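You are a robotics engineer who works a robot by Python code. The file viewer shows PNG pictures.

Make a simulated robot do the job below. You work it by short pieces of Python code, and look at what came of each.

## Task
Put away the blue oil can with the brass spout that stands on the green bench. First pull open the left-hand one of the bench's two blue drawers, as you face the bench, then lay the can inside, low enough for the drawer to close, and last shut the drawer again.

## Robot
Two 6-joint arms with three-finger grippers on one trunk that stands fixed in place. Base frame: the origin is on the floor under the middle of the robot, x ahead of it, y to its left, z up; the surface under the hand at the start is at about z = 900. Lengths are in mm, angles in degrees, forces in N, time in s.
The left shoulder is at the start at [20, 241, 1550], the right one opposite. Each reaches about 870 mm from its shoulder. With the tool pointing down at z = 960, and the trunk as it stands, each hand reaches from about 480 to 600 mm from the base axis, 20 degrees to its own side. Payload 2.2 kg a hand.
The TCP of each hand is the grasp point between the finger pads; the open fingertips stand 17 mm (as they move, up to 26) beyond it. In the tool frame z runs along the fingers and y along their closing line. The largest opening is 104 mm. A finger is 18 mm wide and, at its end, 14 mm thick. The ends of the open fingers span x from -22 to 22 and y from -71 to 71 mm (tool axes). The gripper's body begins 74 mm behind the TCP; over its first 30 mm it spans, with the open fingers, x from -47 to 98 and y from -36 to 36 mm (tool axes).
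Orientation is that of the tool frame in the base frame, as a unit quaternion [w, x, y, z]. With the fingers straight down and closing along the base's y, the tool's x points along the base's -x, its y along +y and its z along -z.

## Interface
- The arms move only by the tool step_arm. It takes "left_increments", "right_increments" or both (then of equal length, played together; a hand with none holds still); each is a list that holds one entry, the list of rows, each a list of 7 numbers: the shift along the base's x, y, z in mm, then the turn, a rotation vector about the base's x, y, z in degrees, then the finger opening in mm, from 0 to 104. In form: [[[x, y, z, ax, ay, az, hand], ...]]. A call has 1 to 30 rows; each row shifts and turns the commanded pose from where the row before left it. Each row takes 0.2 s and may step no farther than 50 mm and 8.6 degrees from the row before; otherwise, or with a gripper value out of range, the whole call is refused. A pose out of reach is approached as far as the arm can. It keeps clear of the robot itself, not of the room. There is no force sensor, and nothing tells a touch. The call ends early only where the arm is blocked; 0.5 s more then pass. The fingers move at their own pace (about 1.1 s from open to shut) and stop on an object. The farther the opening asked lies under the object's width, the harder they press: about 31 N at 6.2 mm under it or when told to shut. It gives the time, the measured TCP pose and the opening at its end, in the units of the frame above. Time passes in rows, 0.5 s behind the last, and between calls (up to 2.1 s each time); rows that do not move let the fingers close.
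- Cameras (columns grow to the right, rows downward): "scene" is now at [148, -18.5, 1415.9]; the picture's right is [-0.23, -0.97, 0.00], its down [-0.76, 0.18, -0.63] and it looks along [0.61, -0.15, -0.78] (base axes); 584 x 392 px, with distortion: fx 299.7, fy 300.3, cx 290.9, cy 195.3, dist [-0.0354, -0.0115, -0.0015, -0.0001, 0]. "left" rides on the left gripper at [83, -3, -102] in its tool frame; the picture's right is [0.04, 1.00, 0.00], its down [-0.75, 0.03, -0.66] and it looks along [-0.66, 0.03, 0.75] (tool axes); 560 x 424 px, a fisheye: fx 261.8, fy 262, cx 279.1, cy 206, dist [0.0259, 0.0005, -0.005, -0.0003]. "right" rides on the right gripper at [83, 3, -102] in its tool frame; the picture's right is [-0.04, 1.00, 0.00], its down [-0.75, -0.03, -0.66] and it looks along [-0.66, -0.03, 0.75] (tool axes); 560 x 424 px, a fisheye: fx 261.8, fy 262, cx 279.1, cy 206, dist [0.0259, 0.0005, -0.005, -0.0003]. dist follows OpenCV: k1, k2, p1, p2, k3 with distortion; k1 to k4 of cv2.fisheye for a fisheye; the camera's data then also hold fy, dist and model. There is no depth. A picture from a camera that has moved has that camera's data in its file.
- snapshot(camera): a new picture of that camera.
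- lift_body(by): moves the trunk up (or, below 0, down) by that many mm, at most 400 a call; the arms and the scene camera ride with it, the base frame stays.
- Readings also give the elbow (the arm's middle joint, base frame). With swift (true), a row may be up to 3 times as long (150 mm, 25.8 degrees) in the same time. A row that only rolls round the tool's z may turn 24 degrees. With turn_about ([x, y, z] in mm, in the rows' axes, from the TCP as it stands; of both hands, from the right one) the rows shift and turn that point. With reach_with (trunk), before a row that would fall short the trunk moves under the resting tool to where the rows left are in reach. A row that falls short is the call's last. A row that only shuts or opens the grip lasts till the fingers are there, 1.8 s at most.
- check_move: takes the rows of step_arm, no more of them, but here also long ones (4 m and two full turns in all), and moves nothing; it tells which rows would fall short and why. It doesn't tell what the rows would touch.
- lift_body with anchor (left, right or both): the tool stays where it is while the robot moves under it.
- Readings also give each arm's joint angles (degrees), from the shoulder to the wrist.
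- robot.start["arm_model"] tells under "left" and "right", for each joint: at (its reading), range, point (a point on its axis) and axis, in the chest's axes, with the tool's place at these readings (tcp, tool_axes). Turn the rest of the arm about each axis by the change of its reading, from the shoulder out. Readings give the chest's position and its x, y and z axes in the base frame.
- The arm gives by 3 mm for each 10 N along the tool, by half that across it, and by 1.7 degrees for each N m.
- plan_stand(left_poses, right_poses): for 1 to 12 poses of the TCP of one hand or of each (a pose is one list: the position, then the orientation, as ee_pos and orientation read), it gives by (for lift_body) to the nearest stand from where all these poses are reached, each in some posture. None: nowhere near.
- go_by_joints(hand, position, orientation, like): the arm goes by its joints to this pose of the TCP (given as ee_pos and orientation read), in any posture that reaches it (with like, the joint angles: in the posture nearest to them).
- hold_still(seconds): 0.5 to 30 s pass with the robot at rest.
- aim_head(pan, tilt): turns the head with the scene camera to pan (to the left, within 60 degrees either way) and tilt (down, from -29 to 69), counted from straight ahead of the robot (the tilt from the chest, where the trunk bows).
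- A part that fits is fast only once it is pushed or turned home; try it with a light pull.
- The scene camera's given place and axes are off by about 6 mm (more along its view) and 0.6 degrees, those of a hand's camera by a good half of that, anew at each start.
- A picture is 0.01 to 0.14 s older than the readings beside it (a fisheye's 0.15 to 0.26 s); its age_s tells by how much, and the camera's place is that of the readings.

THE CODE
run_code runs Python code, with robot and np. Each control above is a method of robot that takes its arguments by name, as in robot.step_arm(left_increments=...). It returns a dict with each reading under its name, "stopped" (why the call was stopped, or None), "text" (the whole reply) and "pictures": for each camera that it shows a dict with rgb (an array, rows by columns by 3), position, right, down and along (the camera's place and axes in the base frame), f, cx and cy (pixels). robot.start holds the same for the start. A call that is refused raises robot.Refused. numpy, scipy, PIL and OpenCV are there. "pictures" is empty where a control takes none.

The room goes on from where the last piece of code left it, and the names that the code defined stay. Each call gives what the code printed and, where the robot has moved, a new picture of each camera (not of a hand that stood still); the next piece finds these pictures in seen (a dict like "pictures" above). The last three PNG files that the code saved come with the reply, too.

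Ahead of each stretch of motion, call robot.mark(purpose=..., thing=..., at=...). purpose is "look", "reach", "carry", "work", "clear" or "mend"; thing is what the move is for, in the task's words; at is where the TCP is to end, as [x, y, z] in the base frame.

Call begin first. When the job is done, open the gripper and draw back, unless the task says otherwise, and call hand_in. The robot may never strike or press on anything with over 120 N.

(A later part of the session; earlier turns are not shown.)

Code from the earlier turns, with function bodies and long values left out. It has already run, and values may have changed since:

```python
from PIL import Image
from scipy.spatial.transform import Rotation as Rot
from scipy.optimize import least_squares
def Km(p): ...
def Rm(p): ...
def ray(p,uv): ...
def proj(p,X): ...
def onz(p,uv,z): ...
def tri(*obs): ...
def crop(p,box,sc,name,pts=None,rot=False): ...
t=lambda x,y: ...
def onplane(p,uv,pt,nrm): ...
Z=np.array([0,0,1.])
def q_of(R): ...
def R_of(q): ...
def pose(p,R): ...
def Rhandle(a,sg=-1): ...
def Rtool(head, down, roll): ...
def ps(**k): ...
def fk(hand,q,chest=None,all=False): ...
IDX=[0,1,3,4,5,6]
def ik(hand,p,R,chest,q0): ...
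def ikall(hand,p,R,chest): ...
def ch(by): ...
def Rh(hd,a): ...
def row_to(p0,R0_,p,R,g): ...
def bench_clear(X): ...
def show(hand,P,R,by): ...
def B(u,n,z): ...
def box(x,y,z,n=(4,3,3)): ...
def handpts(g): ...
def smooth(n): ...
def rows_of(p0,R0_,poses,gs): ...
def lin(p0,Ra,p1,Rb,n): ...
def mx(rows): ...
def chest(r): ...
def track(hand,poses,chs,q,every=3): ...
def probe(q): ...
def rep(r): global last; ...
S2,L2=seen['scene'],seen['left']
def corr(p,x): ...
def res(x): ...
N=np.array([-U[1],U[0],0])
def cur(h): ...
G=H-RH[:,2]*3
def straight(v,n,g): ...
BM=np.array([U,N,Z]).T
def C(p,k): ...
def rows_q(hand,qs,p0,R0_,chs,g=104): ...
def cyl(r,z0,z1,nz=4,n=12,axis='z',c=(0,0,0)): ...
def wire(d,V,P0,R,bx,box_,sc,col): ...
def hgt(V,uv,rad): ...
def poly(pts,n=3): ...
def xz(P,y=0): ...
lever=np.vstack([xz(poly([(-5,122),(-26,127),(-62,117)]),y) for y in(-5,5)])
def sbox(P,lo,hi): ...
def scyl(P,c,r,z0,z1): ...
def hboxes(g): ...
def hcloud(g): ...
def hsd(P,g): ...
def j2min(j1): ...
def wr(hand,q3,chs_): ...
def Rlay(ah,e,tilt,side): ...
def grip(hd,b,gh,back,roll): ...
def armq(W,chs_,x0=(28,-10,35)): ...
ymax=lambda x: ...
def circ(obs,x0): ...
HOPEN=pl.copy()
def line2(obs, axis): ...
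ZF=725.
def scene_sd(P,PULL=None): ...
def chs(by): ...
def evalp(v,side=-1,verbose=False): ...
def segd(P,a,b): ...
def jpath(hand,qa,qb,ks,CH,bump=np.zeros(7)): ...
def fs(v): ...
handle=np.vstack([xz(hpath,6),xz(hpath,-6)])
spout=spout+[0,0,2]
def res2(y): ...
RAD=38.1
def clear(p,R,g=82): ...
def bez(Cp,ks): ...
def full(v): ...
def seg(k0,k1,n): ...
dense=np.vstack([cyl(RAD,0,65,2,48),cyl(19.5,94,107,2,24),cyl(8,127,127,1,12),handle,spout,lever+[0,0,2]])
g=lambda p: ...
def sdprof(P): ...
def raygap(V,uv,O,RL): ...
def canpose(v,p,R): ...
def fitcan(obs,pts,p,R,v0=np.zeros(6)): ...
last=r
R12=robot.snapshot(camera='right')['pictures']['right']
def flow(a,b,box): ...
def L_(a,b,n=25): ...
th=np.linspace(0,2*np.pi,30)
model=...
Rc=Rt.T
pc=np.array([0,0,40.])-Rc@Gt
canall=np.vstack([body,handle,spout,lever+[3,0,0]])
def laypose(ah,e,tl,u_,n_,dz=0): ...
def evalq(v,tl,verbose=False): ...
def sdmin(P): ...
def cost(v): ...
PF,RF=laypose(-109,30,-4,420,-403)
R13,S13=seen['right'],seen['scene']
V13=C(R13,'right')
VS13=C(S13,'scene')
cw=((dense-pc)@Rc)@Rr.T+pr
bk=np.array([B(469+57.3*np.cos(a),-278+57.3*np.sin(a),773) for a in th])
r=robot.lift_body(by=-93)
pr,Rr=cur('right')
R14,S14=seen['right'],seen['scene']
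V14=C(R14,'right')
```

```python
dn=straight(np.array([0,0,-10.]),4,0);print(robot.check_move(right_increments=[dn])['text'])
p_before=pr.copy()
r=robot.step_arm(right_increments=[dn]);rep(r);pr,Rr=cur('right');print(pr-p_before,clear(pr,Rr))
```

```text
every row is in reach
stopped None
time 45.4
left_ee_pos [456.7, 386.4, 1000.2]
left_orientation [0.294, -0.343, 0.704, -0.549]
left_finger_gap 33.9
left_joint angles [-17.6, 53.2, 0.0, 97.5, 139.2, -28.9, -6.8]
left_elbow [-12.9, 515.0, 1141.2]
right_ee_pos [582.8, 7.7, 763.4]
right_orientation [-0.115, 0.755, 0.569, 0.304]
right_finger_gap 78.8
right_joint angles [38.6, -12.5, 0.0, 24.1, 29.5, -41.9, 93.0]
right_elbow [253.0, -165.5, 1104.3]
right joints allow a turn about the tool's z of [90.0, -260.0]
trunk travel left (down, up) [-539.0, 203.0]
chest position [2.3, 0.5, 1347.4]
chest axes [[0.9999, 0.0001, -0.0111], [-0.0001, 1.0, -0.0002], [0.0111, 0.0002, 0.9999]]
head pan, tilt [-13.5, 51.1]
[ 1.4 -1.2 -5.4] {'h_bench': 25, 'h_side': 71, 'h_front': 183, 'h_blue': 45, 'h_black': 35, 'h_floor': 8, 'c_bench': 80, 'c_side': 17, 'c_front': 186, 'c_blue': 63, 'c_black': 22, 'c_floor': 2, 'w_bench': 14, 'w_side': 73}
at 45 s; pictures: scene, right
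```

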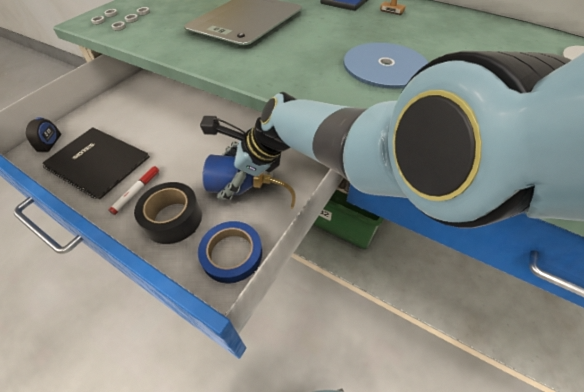

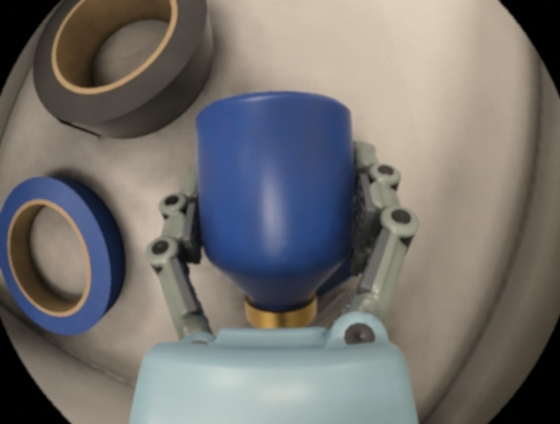

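```python
print(flow(R14,seen['right'],(245,285,315,325)))
robot.mark(purpose='clear',thing='blue oil can',at=[float(v) for v in pr])
rows=[[0,0,1.5,0,0,0,74],[0,0,1.5,0,0,0,80],[0,0,0,0,0,0,85],[0,0,0,0,0,0,90],[0,0,0,0,0,0,95],[0,0,0,0,0,0,100]]
r=robot.step_arm(right_increments=[rows]);rep(r);pr,Rr=cur('right')
```

```text
[-0.0, -0.019999999552965164]
stopped None
time 47.1
left_ee_pos [459.3, 385.0, 1000.3]
left_orientation [0.292, -0.343, 0.704, -0.549]
left_finger_gap 33.9
left_joint angles [-17.6, 53.2, 0.0, 97.5, 139.2, -28.9, -6.8]
left_elbow [-12.9, 515.0, 1141.2]
right_ee_pos [581.1, 7.5, 762.4]
right_orientation [-0.116, 0.756, 0.569, 0.303]
right_finger_gap 100.3
right_joint angles [37.4, -12.5, 0.0, 26.0, 29.2, -42.6, 93.4]
right_elbow [245.1, -165.8, 1099.4]
right joints allow a turn about the tool's z of [80.0, -260.0]
trunk travel left (down, up) [-539.0, 203.0]
chest position [3.4, -0.8, 1347.2]
chest axes [[0.9999, 0.0, -0.0121], [0.0, 1.0, -0.0003], [0.0121, 0.0003, 0.9999]]
head pan, tilt [-13.5, 51.1]
at 47 s; pictures: scene, right
```

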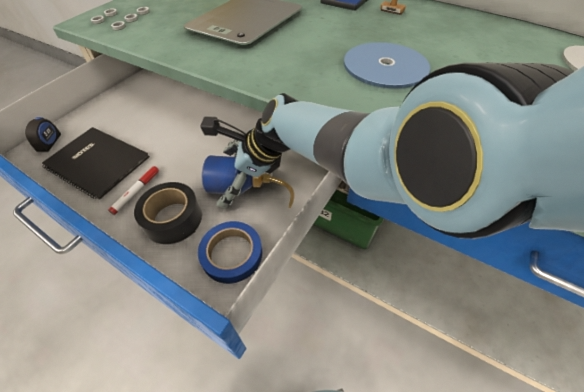

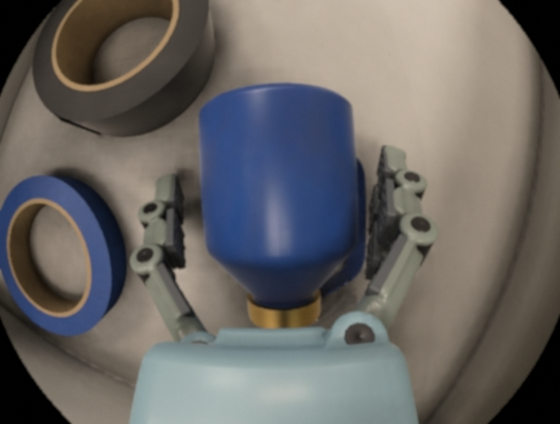

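```python
R15,S15=seen['right'],seen['scene'];CH=chest(last)
cw=((dense-pc)@Rc)@Rr.T+pr
crop(g(S15),(190,130,320,230),8,'a.png',pts=proj(C(S15,'scene'),cw))
qA,_=ik('right',pr,Rr,CH,last['right_joint angles'])
q1,_=ik('right',pr-Rr[:,2]*45,Rr,CH,qA);q2,_=ik('right',pr-Rr[:,2]*130,Rr,CH,q1)
qE=np.array([7,-1,0,106,28,-46,93.])
from scipy.interpolate import PchipInterpolator
line=[pr-Rr[:,2]*d for d in(0,10,25,45,70,100)];qs=[];q=qA
for p in line: q,_=ik('right',p,Rr,CH,q);qs.append(q)
qs+=[qs[-1]*.5+qE*.5+np.array([-2,0,0,2,0,-2,0]),qE]
Ps=np.array([fk('right',q,CH)[0] for q in qs]);sa=np.r_[0,np.cumsum(np.linalg.norm(np.diff(Ps,axis=0),axis=1))];sa/=sa[-1]
sp_=PchipInterpolator(sa,np.array(qs));n=20
ret=[fk('right',q,CH) for q in sp_(smooth(n))];hc100=hcloud(100)
others=np.vstack([spout,handle,lever]);ow=((others-pc)@Rc)@Rr.T+pr
for q,(p,R) in zip(sp_(smooth(n)),ret):
    J=fk('right',q,CH,True)[2]
    print(p,q[IDX],'j2m',(q[1]-j2min(q[0])).round(1),'env',sdmin(hc100@R.T+p).min().round(),'wr',(sdmin(J[5:6])[0]-48).round(),'can parts',round(min(hsd((ow-p)@R,100).values())))
rr=rows_of(pr,Rr,ret,[100]*n);print(mx(rr),robot.check_move(right_increments=[rr])['text'])
ch400=(np.array([23.5,.6,1149.6]),Rot.from_euler('y',5.1,degrees=True).as_matrix())
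q,e=ik('right',*ret[-1],ch400,[30,-2,0,130,20,-90,100]);print(q,e,fk('right',q,ch400,True)[2][[3,5]])
```

```text
[580.1   5.8 765.1] [ 36.6 -12.5  28.   28.3 -43.8  94.2] j2m 0.7 env 32.0 wr 22.0 can parts 6
[576.7   0.5 773.2] [ 32.9 -12.4  36.2  26.1 -48.1  96.6] j2m -0.3 env 29.0 wr 24.0 can parts 14
[571.7  -7.6 785.3] [ 29.3 -12.2  44.9  24.3 -53.   98.6] j2m -1.1 env 19.0 wr 29.0 can parts 27
[565.5 -17.3 800.1] [ 26.  -11.9  53.1  23.2 -58.  100.3] j2m -1.6 env 13.0 wr 38.0 can parts 39
[559.1 -27.7 815.7] [ 23.3 -11.4  60.3  22.6 -62.5 101.6] j2m -1.8 env 10.0 wr 48.0 can parts 46
[550.6 -37.4 831.8] [ 21.2 -10.9  66.7  22.4 -67.4 103. ] j2m -1.9 env 8.0 wr 60.0 can parts 55
[549.7 -49.  846.3] [ 19.4 -10.3  72.   22.4 -68.9 103.4] j2m -1.7 env 2.0 wr 71.0 can parts 67
[553.4 -62.3 859.5] [ 17.5  -9.4  76.5  22.7 -67.9 102.8] j2m -1.2 env -9.0 wr 78.0 can parts 67
[557.6 -76.1 872.7] [ 15.6  -8.4  80.6  23.3 -66.  101.7] j2m -0.2 env -20.0 wr 85.0 can parts 70
[561.9 -89.8 886.7] [ 13.9  -7.4  84.4  24.1 -63.6 100.3] j2m 0.8 env -21.0 wr 91.0 can parts 74
[ 566.2 -102.4  902.1] [ 12.4  -6.4  87.8  24.8 -61.2  99. ] j2m 1.8 env -6.0 wr 97.0 can parts 81
[ 570.3 -113.3  919. ] [ 11.3  -5.6  90.8  25.3 -59.1  98. ] j2m 2.7 env 15.0 wr 105.0 can parts 93
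[ 573.5 -123.   936.6] [ 10.3  -4.8  93.7  25.8 -57.1  97.1] j2m 3.5 env 36.0 wr 113.0 can parts 107
[ 575.9 -132.1  954.4] [  9.4  -4.   96.5  26.2 -55.1  96.3] j2m 4.2 env 26.0 wr 122.0 can parts 124
[ 577.7 -140.5  972.3] [  8.6  -3.3  99.   26.7 -53.1  95.5] j2m 5.0 env 24.0 wr 130.0 can parts 141
[ 579.1 -148.2  990.4] [  7.9  -2.6 101.4  27.1 -51.1  94.7] j2m 5.7 env 31.0 wr 138.0 can parts 158
[ 580.4 -154.8 1007.7] [  7.4  -1.9 103.4  27.5 -49.1  94. ] j2m 6.3 env 44.0 wr 145.0 can parts 176
[ 581.6 -159.9 1021.9] [  7.1  -1.4 104.9  27.8 -47.5  93.5] j2m 6.8 env 57.0 wr 151.0 can parts 189
[ 582.5 -163.1 1031.2] [  7.   -1.1 105.7  27.9 -46.4  93.1] j2m 7.1 env 66.0 wr 154.0 can parts 198
[ 582.9 -164.1 1034.4] [  7.  -1. 106.  28. -46.  93.] j2m 7.2 env 69.0 wr 155.0 can parts 201
(np.float64(20.6), np.float64(4.77)) right hand would fall short: row 3, 4, 5, 6, 7, 8, 9, 10, 11, 12, 13, 14, 15, 16, 17, 18, 19, 20 (row 3: the arm would meet the robot's body; short by 4.0 mm and 0.0 degrees; another posture of the arm reaches the last pose; with reach_with the robot looks for a place from which the rows are in reach)
[ 28.5  -1.1   0.  125.8  19.7 -79.9 109.7] 3.3554863967550353e-13 [[ 207.  -234.   845.3]
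 [ 395.4 -237.2 1101.8]]
at 47 s; pictures: scene, a.png
```

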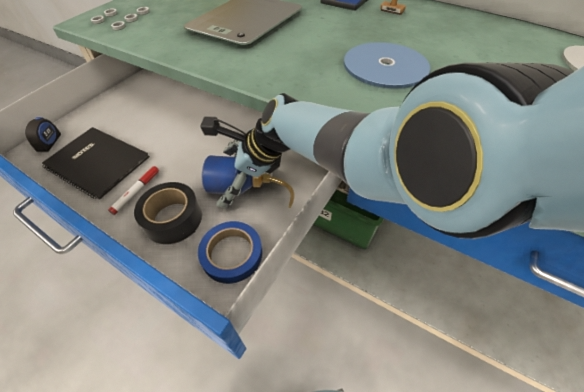

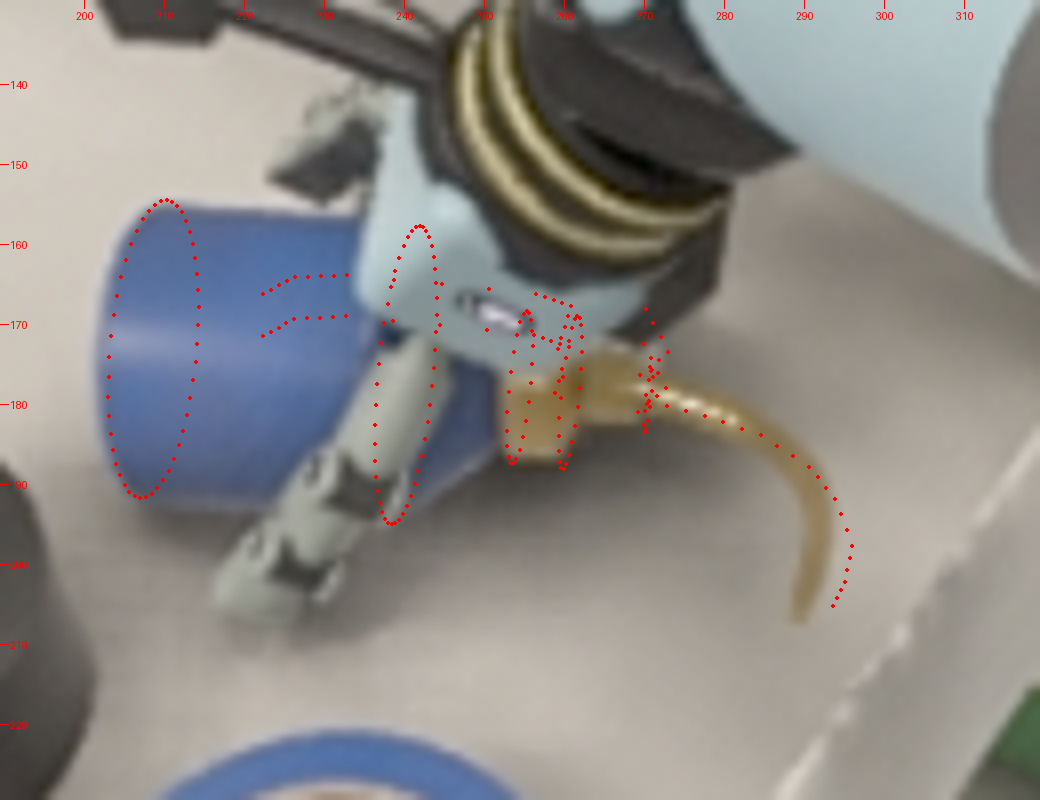

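```python
RLc=Rlay(-109,30,0,-1);Oc=(np.array([0,0,40.])-pc)@Rc@Rr.T+pr-RLc[:,2]*42;Oc[2]=ZF+RAD
ow=np.vstack([spout,handle,lever,cyl(19.5,94,107,2,8)])@RLc.T+Oc
def hdense(g):
    return np.vstack([hcloud(g),box((-22,22),(g/2-3,g/2-3),(-35,20),(3,1,5)),box((-9,9),(-g/2+3,-g/2+3),(-35,20),(2,1,5))])
hd100=hdense(100)
def bodysd(P): 
    Q=(P-Oc)@RLc;return scyl(Q,(0,0),RAD,0,68).min()
qB=np.array([7,-1,0,106,28,-46,93.]);PB,RB=fk('right',qB,CH)
K=6;ks=np.linspace(0,1,25)[1:-1]
def metrics(q):
    p,R,J=fk('right',q,CH,True);P=hd100@R.T+p
    return p,R,sdmin(P).min(),sdmin(J[5:6])[0]-48,bodysd(P),min(hsd((ow-p)@R,100).values()),q[1]-j2min(q[0]),P[:,2].min()
m0=metrics(qA);print(m0[2:])
def cost(v):
    Cp=full(v);Q=bez(Cp,ks);o=[];Ps=[pr];Rs=[Rr]
    for k,q in zip(ks,Q):
        p,R,env,w_,bd,pt,jm,zm=metrics(q);Ps.append(p);Rs.append(R)
        o+=[3*max(0,22-env),3*max(0,20-w_),5*max(0,min(m0[4]+k*40,20)-bd),3*max(0,min(m0[5]+k*100,20)-pt),40*max(0,.5-jm),3*max(0,24-q[3]),5*max(0,m0[7]-zm)]
    Ps.append(PB);Rs.append(RB)
    dP=np.diff(Ps,axis=0);dR=np.array([Rot.from_matrix(b@a.T).as_rotvec(degrees=True) for a,b in zip(Rs[:-1],Rs[1:])])*3
    return np.r_[o,.3*dP.ravel(),.3*dR.ravel(),1.2*np.diff(dP,axis=0).ravel(),1.2*np.diff(dR,axis=0).ravel()]
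v0=np.array([(qA+(qB-qA)*i/K+np.array([2,0,0,10,0,-25,0])*np.sin(np.pi*i/K))[IDX] for i in range(1,K)]).ravel()
so=least_squares(cost,v0,max_nfev=50,diff_step=1e-3);Cp=full(so.x)
for k,q in zip(np.linspace(0,1,21),bez(Cp,np.linspace(0,1,21))):
    m_=metrics(q);print(round(k,2),m_[0],q[IDX],np.array(m_[2:]))
n=20;ret=seg(0,1,n);rr=rows_of(pr,Rr,ret,[100]*n);print(mx(rr),robot.check_move(right_increments=[rr])['text'])
```

```text
(np.float64(32.68290539479102), np.float64(21.562592773276464), np.float64(-1.0261521783843364), np.float64(4.603540666055412), np.float64(1.1964401229731063), np.float64(730.9718252654335))
0.0 [581.1   7.5 762.4] [ 38.2 -12.5  24.5  29.5 -42.   93.1] [ 32.7  21.6  -1.    4.6   1.2 731. ]
0.05 [578.2   9.3 777.3] [ 35.  -12.1  32.4  31.4 -47.9  89.9] [ 28.3  19.9   8.   20.2   0.7 745.6]
0.1 [574.4  10.3 792.3] [ 32.8 -11.6  38.2  34.  -52.8  86.5] [ 22.9  20.    8.5  33.5   0.5 759.9]
0.15 [570.8  10.7 807.4] [ 31.1 -11.1  43.1  36.5 -56.8  83.3] [ 22.4  22.1  11.2  43.9   0.5 774.1]
0.2 [567.7   9.9 822.6] [ 29.4 -10.6  47.7  38.7 -60.2  80.8] [ 23.   26.2  19.6  58.2   0.5 788. ]
0.25 [565.1   7.5 837.6] [ 27.7 -10.1  52.4  40.5 -63.   79.1] [ 22.8  32.2  31.1  66.1   0.5 801.5]
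0.3 [562.8   3.3 852.3] [ 25.8  -9.7  57.3  41.7 -65.   78. ] [ 21.5  39.8  39.8  71.7   0.5 814.5]
0.35 [560.9  -2.9 866.6] [ 23.9  -9.2  62.3  42.6 -66.4  77.5] [ 22.8  48.5  48.7  77.    0.5 826.9]
0.4 [559.5 -10.9 880.5] [ 21.8  -8.7  67.4  43.1 -67.1  77.4] [ 24.4  57.9  57.3  81.5   0.5 838.7]
0.45 [558.8 -20.5 894.1] [ 19.7  -8.1  72.4  43.4 -67.1  77.6] [ 26.   67.4  65.7  84.9   0.5 850.1]
0.5 [558.9 -31.5 907.3] [ 17.7  -7.5  77.1  43.5 -66.4  78. ] [ 26.9  76.7  74.9  88.1   0.8 861.2]
0.55 [559.9 -43.4 920.2] [ 15.9  -6.8  81.4  43.4 -65.1  78.5] [ 27.9  85.5  84.3  93.2   1.5 872. ]
0.6 [561.9 -56.1 932.9] [ 14.3  -6.   85.2  43.3 -63.3  79. ] [ 33.9  93.6  94.1  99.9   2.3 882.6]
0.65 [564.7 -69.4 945.4] [ 12.8  -5.2  88.5  43.  -61.2  79.6] [ 45.3 101.  105.1 108.1   3.1 893.2]
0.7 [568.  -82.9 957.6] [ 11.6  -4.3  91.5  42.4 -58.8  80.3] [ 56.1 108.  117.2 117.8   3.9 903.7]
0.75 [571.4 -96.5 969.8] [ 10.6  -3.5  94.1  41.4 -56.3  81.4] [ 54.7 114.9 130.6 128.6   4.7 914.4]
0.8 [ 574.6 -110.1  982.1] [  9.7  -2.8  96.7  39.9 -53.9  82.8] [ 48.2 122.1 145.3 140.4   5.4 925.4]
0.85 [ 577.1 -123.6  994.7] [  8.8  -2.2  99.1  37.9 -51.7  84.7] [ 46.  129.9 161.1 153.1   6.1 936.9]
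0.9 [ 579.1 -137.  1007.8] [  8.1  -1.7 101.6  35.2 -49.7  87.1] [ 48.4 138.4 178.  166.7   6.6 949. ]
0.95 [ 580.6 -150.4 1021.2] [  7.4  -1.3 104.   31.8 -47.9  90. ] [ 57.1 147.3 195.5 181.2   6.9 961.6]
1.0 [ 582.9 -164.1 1034.4] [  7.  -1. 106.  28. -46.  93.] [ 69.2 155.5 212.8 196.5   7.2 974.2]
(np.float64(22.2), np.float64(4.69)) every row is in reach
at 47 s; pictures: scene
```

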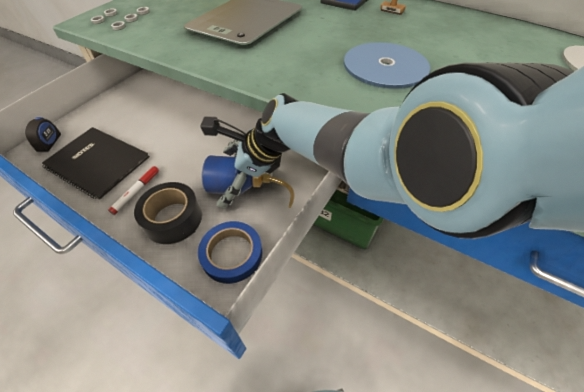

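```python
robot.mark(purpose='clear',thing='blue oil can',at=[float(v) for v in PB])
r=robot.step_arm(right_increments=[rr]);rep(r);print(np.array(r['right_ee_pos'])-PB)
```

```text
stopped None
time 51.5
left_ee_pos [459.2, 384.8, 1000.4]
left_orientation [0.292, -0.343, 0.704, -0.549]
left_finger_gap 33.9
left_joint angles [-17.6, 53.2, 0.0, 97.5, 139.2, -28.9, -6.8]
left_elbow [-10.4, 516.9, 1141.9]
right_ee_pos [583.8, -163.7, 1035.0]
right_orientation [0.186, 0.62, 0.524, 0.555]
right_finger_gap 100.3
right_joint angles [7.2, -0.6, 0.0, 105.8, 28.7, -46.0, 92.7]
right_elbow [93.4, -237.4, 1009.6]
right joints allow a turn about the tool's z of [80.0, -260.0]
trunk travel left (down, up) [-539.0, 203.0]
chest position [3.3, -1.1, 1347.2]
chest axes [[0.9999, 0.0, -0.012], [0.0, 1.0, 0.0], [0.012, 0.0, 0.9999]]
head pan, tilt [-13.5, 51.1]
[0.9 0.4 0.6]
at 52 s; pictures: scene, right
```

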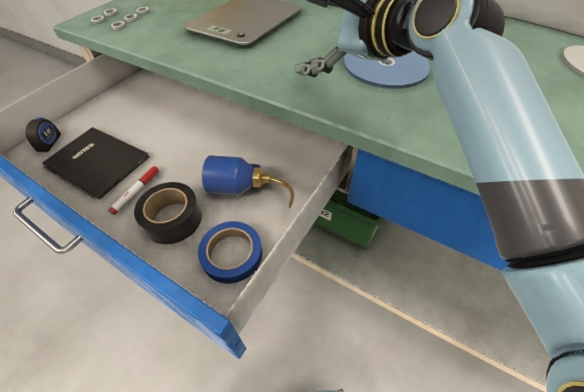

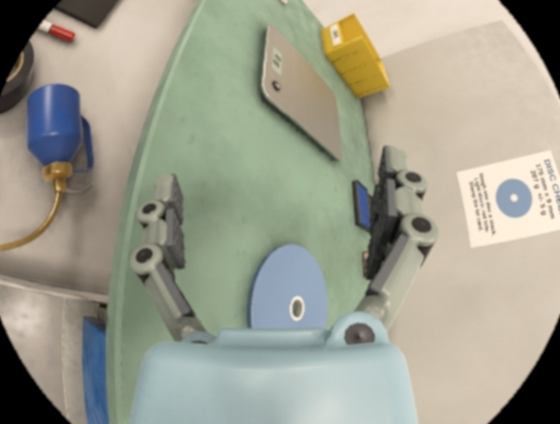

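```python
R16,S16=seen['right'],seen['scene'];V16=C(R16,'right');VS16=C(S16,'scene')
crop(g(S16),(190,135,360,230),7,'a.png');crop(g(R16),(0,70,140,320),5,'b.png')
L16=robot.snapshot(camera='left')['pictures']['left'];crop(g(L16),(230,0,430,220),5,'c.png')
```

```text
at 52 s; pictures: a.png, b.png, c.png
```

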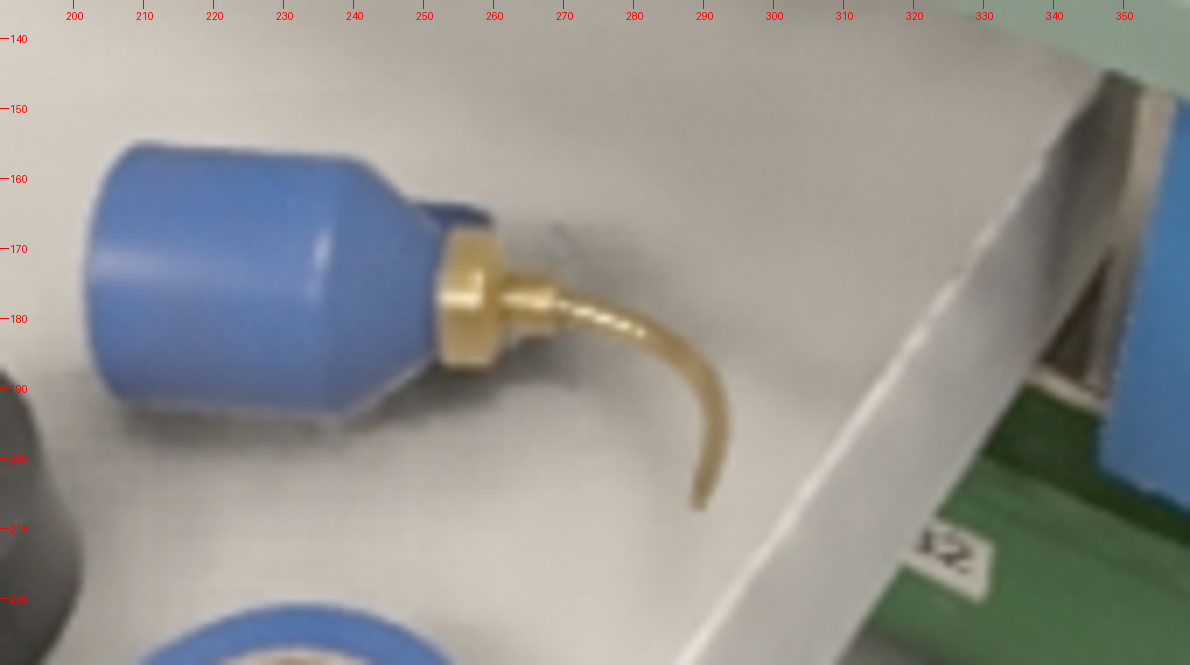

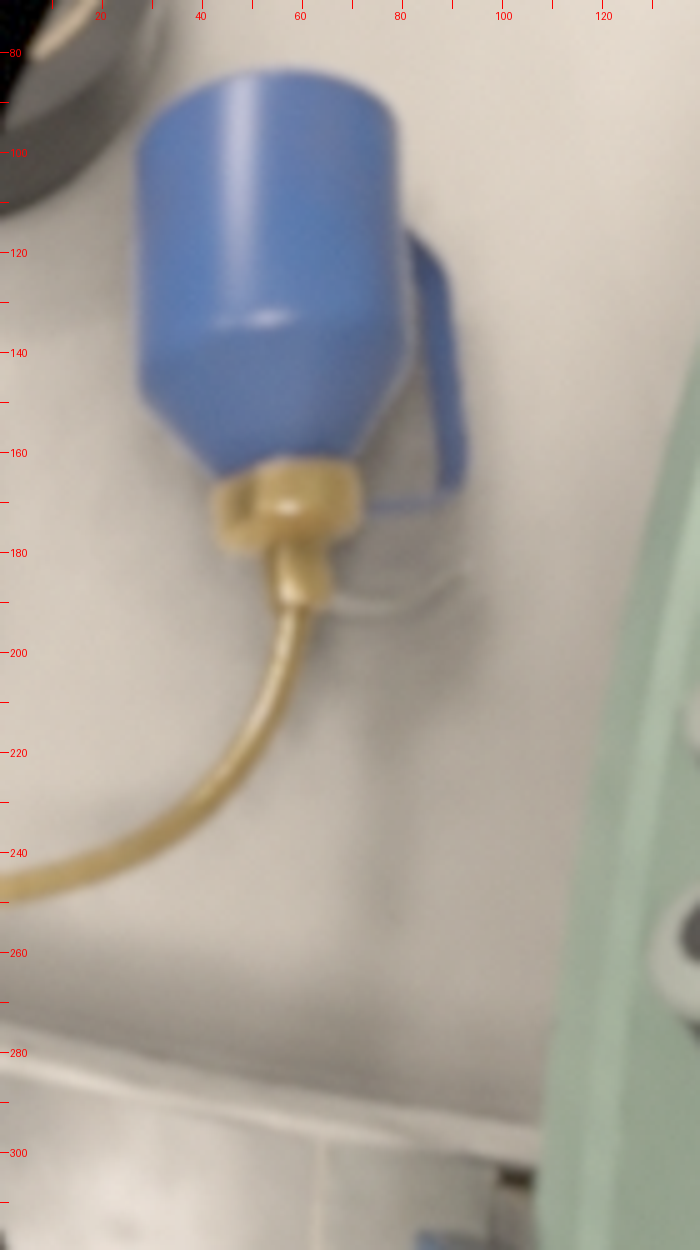

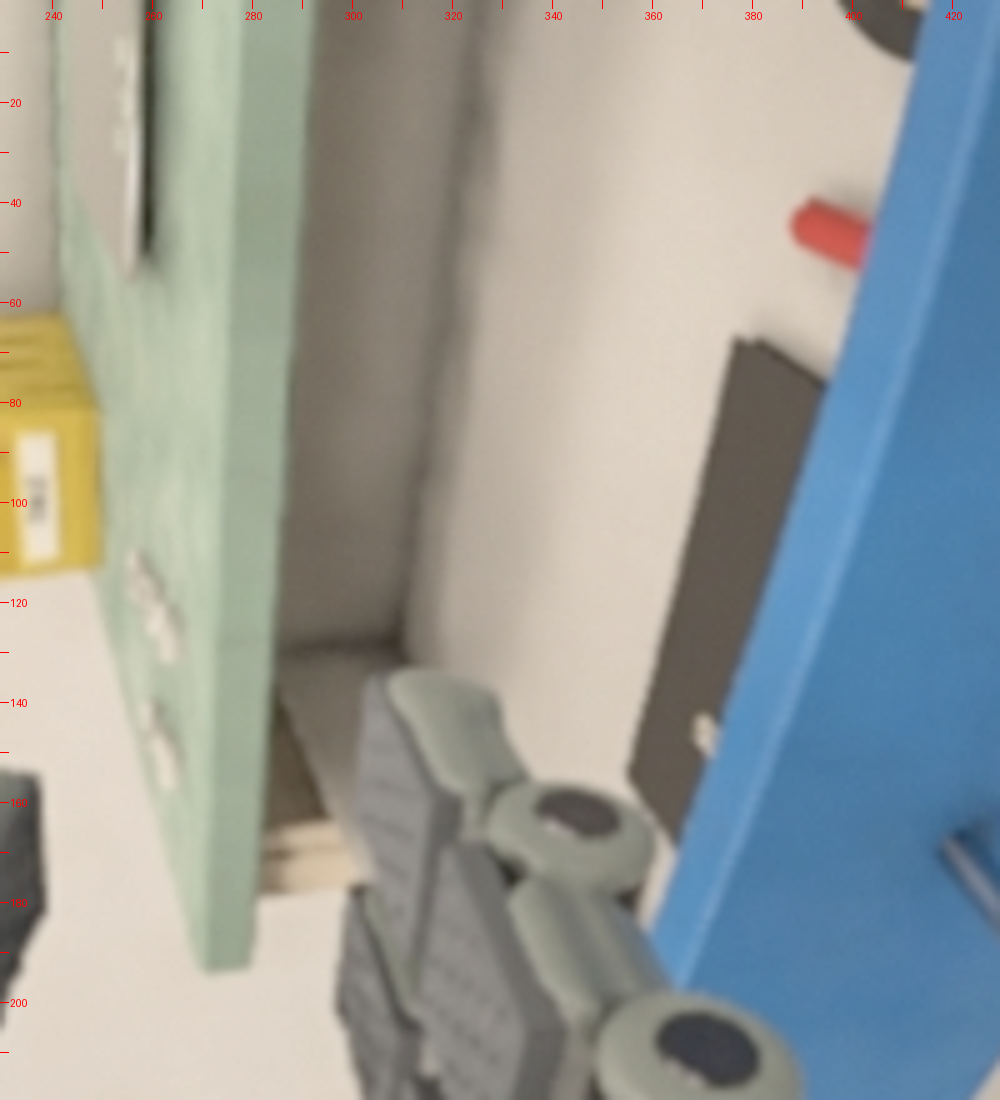

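```python
def fitlay(v):
    RL=Rlay(v[0],v[1],v[2],-1);O=B(v[3],v[4],v[5])-RL[:,2]*40;return O,RL
ob=[(V16,q) for q in[(55,83.3),(27,105),(27,140),(79.5,105),(81,135),(36,157),(74,152),(42,172),(72,168)]]+[(VS16,q) for q in[(215,155),(235,156.5),(215,193.5),(235,194.5),(201.5,172),(246,162),(247,188.5),(257,166.5),(257,187)]]
def f(v):
    O,RL=fitlay(v);o=[raygap(V,uv,O,RL) for V,uv in ob]
    o+=list((proj(VS16,O+RL@np.array([119,0,179.]))[0]-(289.3,207))*1.2)
    sp=proj(V16,xz(poly([(0,127),(7,142),(17,157),(36,170),(55,177),(83,182),(104,181),(119,179)],30))@RL.T+O)
    o+=[np.linalg.norm(sp-q,axis=1).min() for q in[(1,247),(25,240.5),(50,218)]]
    return np.array(o)
r_=least_squares(f,[-109,30,0,420,-403,763],loss='soft_l1',diff_step=1e-3);print(r_.x,np.abs(r_.fun).max());O,RL=fitlay(r_.x)
print('spout tip',(O+RL@np.array([119,0,179.]))@BM,'extent',(canall@RL.T+O).dot(BM).min(0),(canall@RL.T+O).dot(BM).max(0))
VL16=C(L16,'left');print('foot L',onz(VL16,(419,168),789.5)@BM, 'tri',tri((VL16,(419,168)),(VS16,(30,200)))[0]@BM)
pl,Rl=cur('left');print('left tcp',pl@BM,'held at',HOPEN@BM)
```

```text
[-108.5   25.5   -0.8  424.1 -403.5  763.2] 1.6670905879386808
spout tip [ 251.1 -370.   812.5] extent [ 251.9 -487.4  724.4] [ 477.  -351.2  811.6]
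foot L [ 692.9 -147.6  789.5] tri [ 689.7 -144.7  790.8]
left tcp [ 596.9  -51.6 1000.4] held at [ 605.5 -106.1  790.9]
at 52 s; pictures: none, as the robot has not moved
```

```python
robot.mark(purpose='reach',thing='handle of the left-hand drawer',at=[float(v) for v in HOPEN])
r=robot.lift_body(by=-197,anchor='right');rep(r);pl,Rl=cur('left');print((HOPEN-pl)@Rl)
```

```text
stopped None
time 55.1
left_ee_pos [458.8, 385.3, 804.6]
left_orientation [0.293, -0.342, 0.705, -0.549]
left_finger_gap 33.9
left_joint angles [-18.9, 57.6, 0.0, 100.6, 151.4, -26.0, -16.6]
left_elbow [-7.7, 529.8, 967.5]
right_ee_pos [584.3, -165.0, 1034.2]
right_orientation [0.186, 0.62, 0.524, 0.555]
right_finger_gap 100.3
right_joint angles [28.7, -1.0, 0.0, 125.5, 20.2, -79.7, 109.6]
right_elbow [208.1, -236.6, 845.3]
trunk travel left (down, up) [-342.0, 400.0]
chest position [22.0, -0.7, 1149.1]
chest axes [[0.9961, 0.0, -0.0885], [0.0, 1.0, -0.0001], [0.0885, 0.0001, 0.9961]]
head pan, tilt [-13.5, 51.1]
[ 0.2  0.7 57.5]
at 55 s; pictures: scene, left
```

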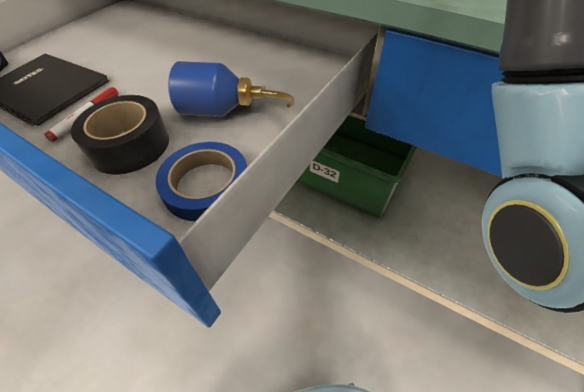

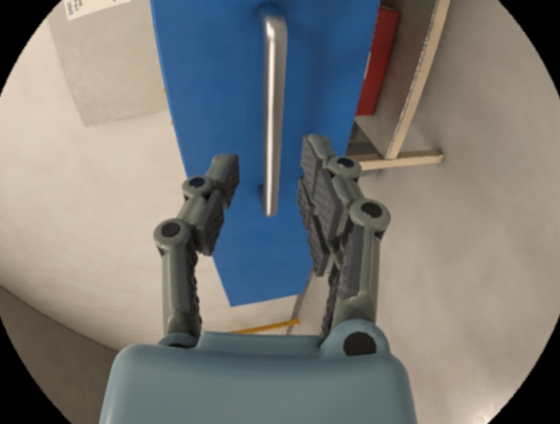

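```python
S17=seen['scene'];X,e=tri((C(S17,'scene'),(288,105.5)),(VS16,(289.3,207)));print('tip',X@BM,e)
app=straight(HOPEN-pl,5,34);push=straight(-N*345,28,0)
ck=robot.check_move(left_increments=[app+straight(-N*366,20,0)])['text'];print(ck,mx(push))
if 'every row' in ck and X[2]<840:
    robot.mark(purpose='reach',thing='handle of the left-hand drawer',at=[float(v) for v in HOPEN])
    r=robot.step_arm(left_increments=[app+[[0,0,0,0,0,0,0]]]);print(r['left_ee_pos'],r['left_finger_gap'],r['stopped'])
    if 4<r['left_finger_gap']<14 and not r['stopped']:
        robot.mark(purpose='work',thing='left-hand drawer',at=[float(v) for v in G])
        r=robot.step_arm(left_increments=[push])
    rep(r);print((np.array(r['left_ee_pos'])-G)@BM)
```

```text
tip [ 250.1 -369.   814.5] [0.1 0.1]
every row is in reach (np.float64(14.7), np.float64(0.0))
[504.6, 352.0, 790.0] 6.1 None
stopped None
time 63.0
left_ee_pos [746.6, 107.1, 788.5]
left_orientation [0.292, -0.343, 0.705, -0.549]
left_finger_gap 1.1
left_joint angles [40.1, -1.1, 0.0, 52.1, 70.8, -36.5, 11.2]
left_elbow [265.3, 233.9, 884.1]
right_ee_pos [585.2, -164.8, 1034.2]
right_orientation [0.186, 0.62, 0.524, 0.554]
right_finger_gap 100.3
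right_joint angles [28.5, -0.8, 0.0, 125.6, 20.3, -79.7, 109.7]
right_elbow [208.0, -237.8, 845.1]
left joints allow a turn about the tool's z of [180.0, -160.0]
trunk travel left (down, up) [-342.0, 400.0]
chest position [23.5, 0.9, 1149.7]
chest axes [[0.996, 0.0, -0.0894], [0.0, 1.0, -0.0003], [0.0894, 0.0003, 0.996]]
head pan, tilt [-13.5, 51.1]
[-2.1 18.  -2.5]
at 63 s; pictures: scene, left
```

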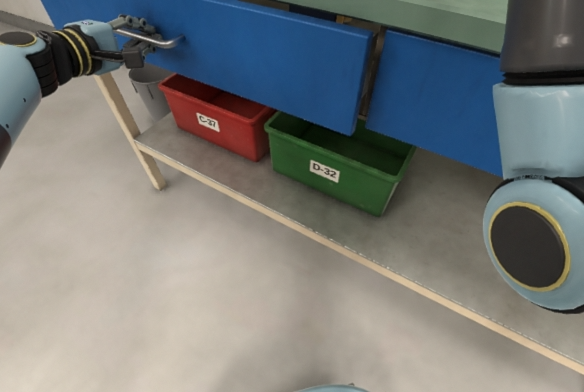

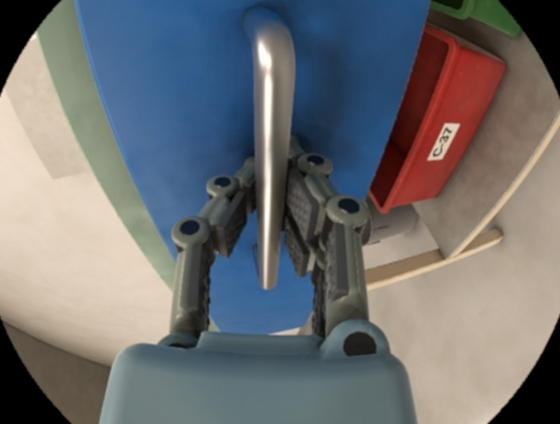

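```python
S18,L18=seen['scene'],seen['left'];pl,Rl=cur('left')
crop(g(S18),(320,0,420,145),7,'a.png');crop(g(S18),(100,0,210,75),10,'b.png');crop(g(L18),(190,0,360,310),4,'c.png')
```

```text
at 63 s; pictures: a.png, b.png, c.png
```

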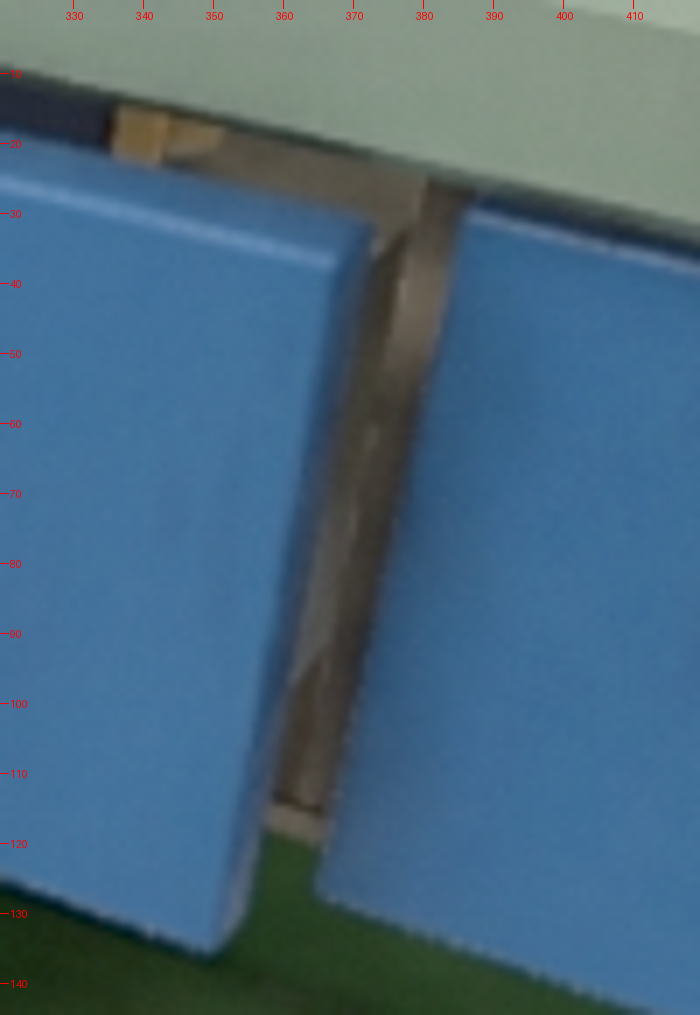

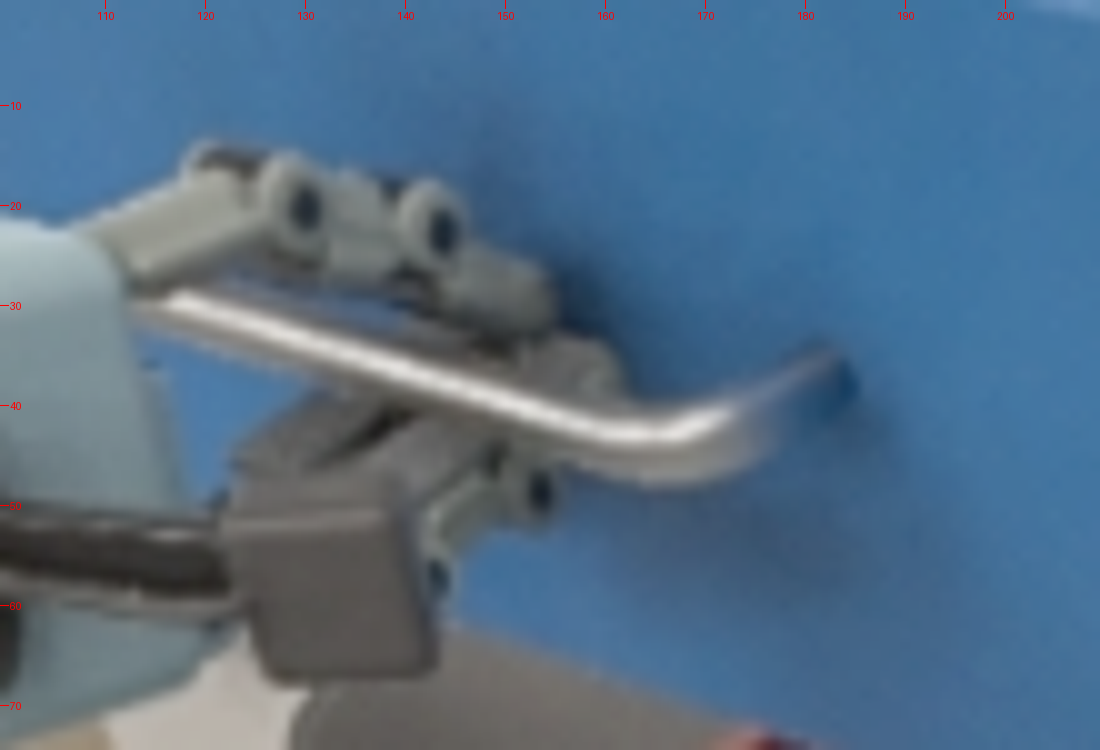

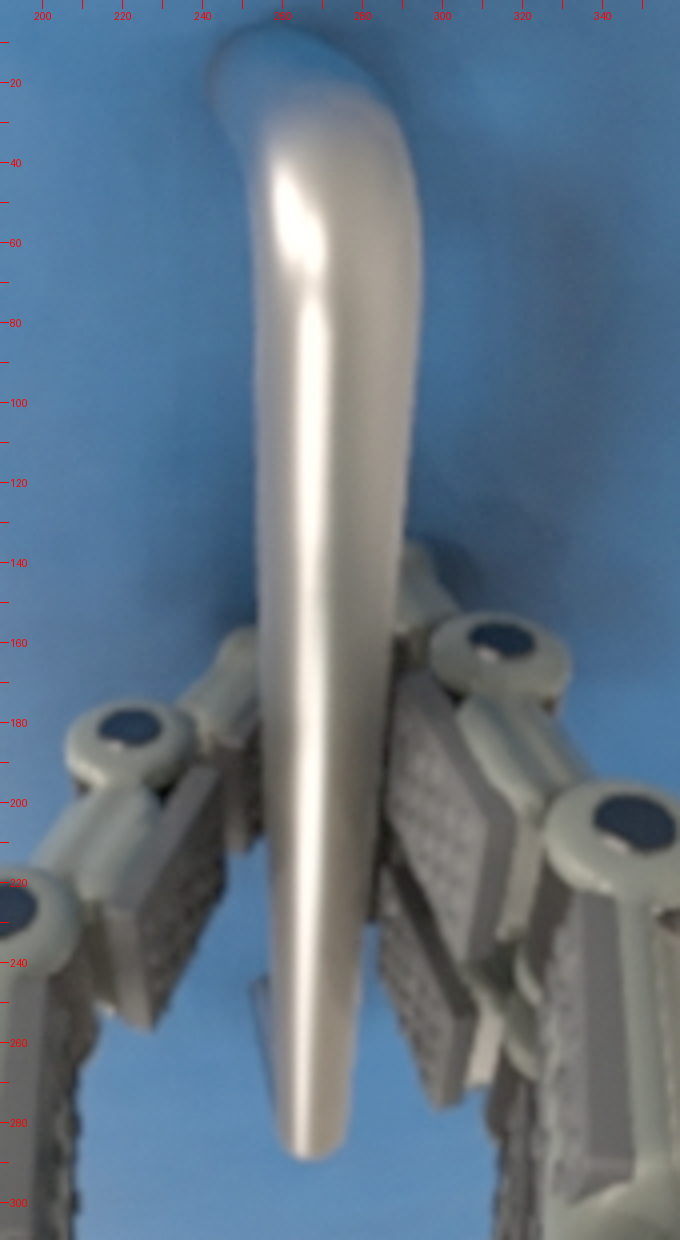

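```python
Va=C(S2,'scene');Vb=C(S18,'scene');ds=[]
for a_,b_,z_ in[((358,125),(350,136),710),((376.5,27.5),(367.3,37),859),((194,30),(182.5,37),789.5)]:
    d=(onz(Vb,b_,z_)-onz(Va,a_,z_))@BM;print(d);ds.append(d[1])
rem=float(np.mean(ds));print(rem)
if 18<rem<34:
    robot.mark(purpose='work',thing='left-hand drawer',at=[float(v) for v in pl-N*rem])
    r=robot.step_arm(left_increments=[straight(-N*(rem+3),6,0)]);rep(r);print((np.array(r['left_ee_pos'])-pl)@BM)
```

```text
[ 0.1 31.1  0. ]
[-0.2 30.8  0. ]
[-2.1 30.8  0. ]
30.918473099974776
stopped None
time 64.5
left_ee_pos [768.9, 86.5, 790.6]
left_orientation [0.289, -0.343, 0.705, -0.549]
left_finger_gap 1.1
left_joint angles [46.7, -3.2, 0.0, 40.2, 76.0, -33.6, 3.3]
left_elbow [294.7, 221.3, 914.1]
right_ee_pos [584.0, -162.6, 1034.3]
right_orientation [0.186, 0.62, 0.523, 0.554]
right_finger_gap 100.3
right_joint angles [28.5, -0.9, 0.0, 125.6, 20.2, -79.6, 109.7]
right_elbow [208.0, -237.8, 845.1]
left joints allow a turn about the tool's z of [170.0, -170.0]
trunk travel left (down, up) [-342.0, 400.0]
chest position [22.7, 0.8, 1150.8]
chest axes [[0.9961, 0.0005, -0.0884], [-0.0005, 1.0, -0.0006], [0.0884, 0.0006, 0.9961]]
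head pan, tilt [-13.5, 51.1]
[  1.3 -30.3   2.1]
at 65 s; pictures: scene, left
```

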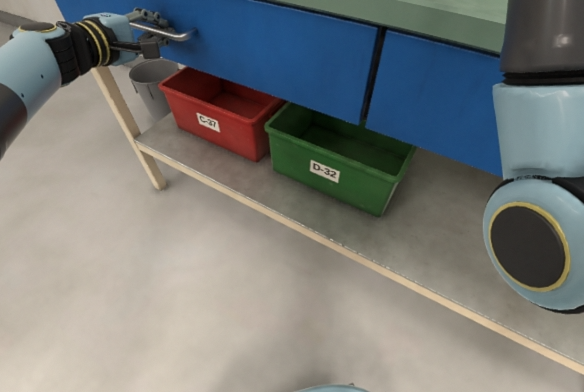

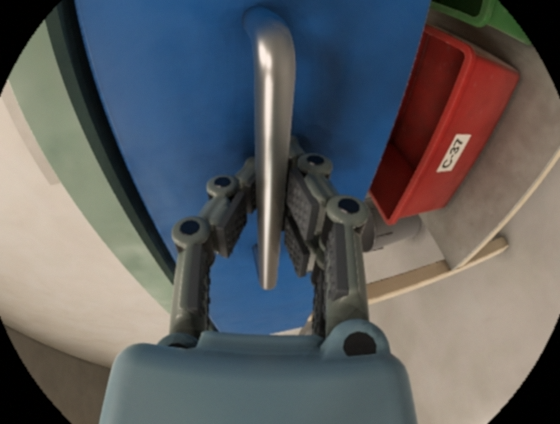

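```python
pl,Rl=cur('left')
end=pl-Rl[:,2]*110
robot.mark(purpose='clear',thing='left-hand drawer',at=[float(v) for v in end])
r=robot.step_arm(left_increments=[[[*map(float,N*3.5),0,0,0,14],[0,0,0,0,0,0,32]]]);print(r['left_ee_pos'],r['left_finger_gap'],r['stopped'])
if r['left_finger_gap']>26:
    rows=straight(-Rl[:,2]*110,8,32)
    for row,gp in zip(rows,[32,32,38,46,54,62,70,76]): row[6]=gp
    r=robot.step_arm(left_increments=[rows])
rep(r)
```

```text
[768.3, 85.9, 791.1] 33.2 None
stopped None
time 67.5
left_ee_pos [683.0, 150.4, 814.3]
left_orientation [0.29, -0.341, 0.707, -0.548]
left_finger_gap 76.1
left_joint angles [26.9, 4.0, 0.0, 77.7, 62.5, -43.5, 27.8]
left_elbow [197.8, 262.8, 842.9]
right_ee_pos [583.1, -164.1, 1033.9]
right_orientation [0.186, 0.62, 0.523, 0.554]
right_finger_gap 100.3
right_joint angles [28.5, -0.8, 0.0, 125.6, 20.3, -79.6, 109.7]
right_elbow [208.0, -237.8, 845.1]
left joints allow a turn about the tool's z of [200.0, -140.0]
trunk travel left (down, up) [-342.0, 400.0]
chest position [23.3, -0.8, 1148.9]
chest axes [[0.996, 0.0, -0.0888], [0.0, 1.0, 0.0], [0.0888, 0.0, 0.996]]
head pan, tilt [-13.5, 51.1]
at 67 s; pictures: scene, left
```

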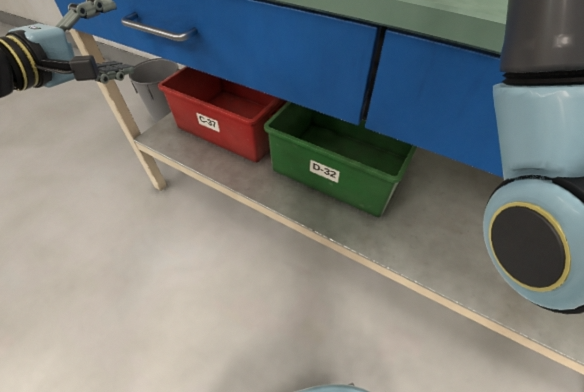

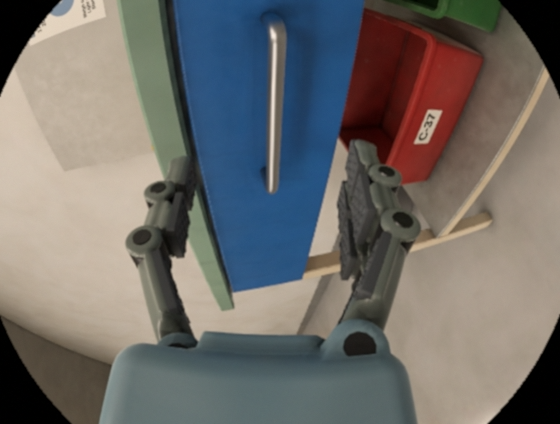

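```python
S19=seen['scene']
print('handle',flow(S2,S19,(125,8,205,45)),'front corner',flow(S2,S19,(335,100,362,135)),'green bin',flow(S2,S19,(300,150,400,220)))
a=Image.fromarray(S2['rgb']).crop((110,0,430,150)).resize((1280,600),Image.BICUBIC);b=Image.fromarray(S19['rgb']).crop((110,0,430,150)).resize((1280,600),Image.BICUBIC)
im=Image.new('RGB',(1280,1200));im.paste(a,(0,0));im.paste(b,(0,600));im.save('a.png')
Rf=robot.snapshot(camera='right')['pictures']['right'];Image.fromarray(Rf['rgb']).resize((1120,848),Image.BICUBIC).save('b.png')
```

```text
handle [-0.10000000149011612, 0.1899999976158142] front corner [-0.2800000011920929, 0.12999999523162842] green bin [-0.05999999865889549, 0.07999999821186066]
at 67 s; pictures: a.png, b.png
```

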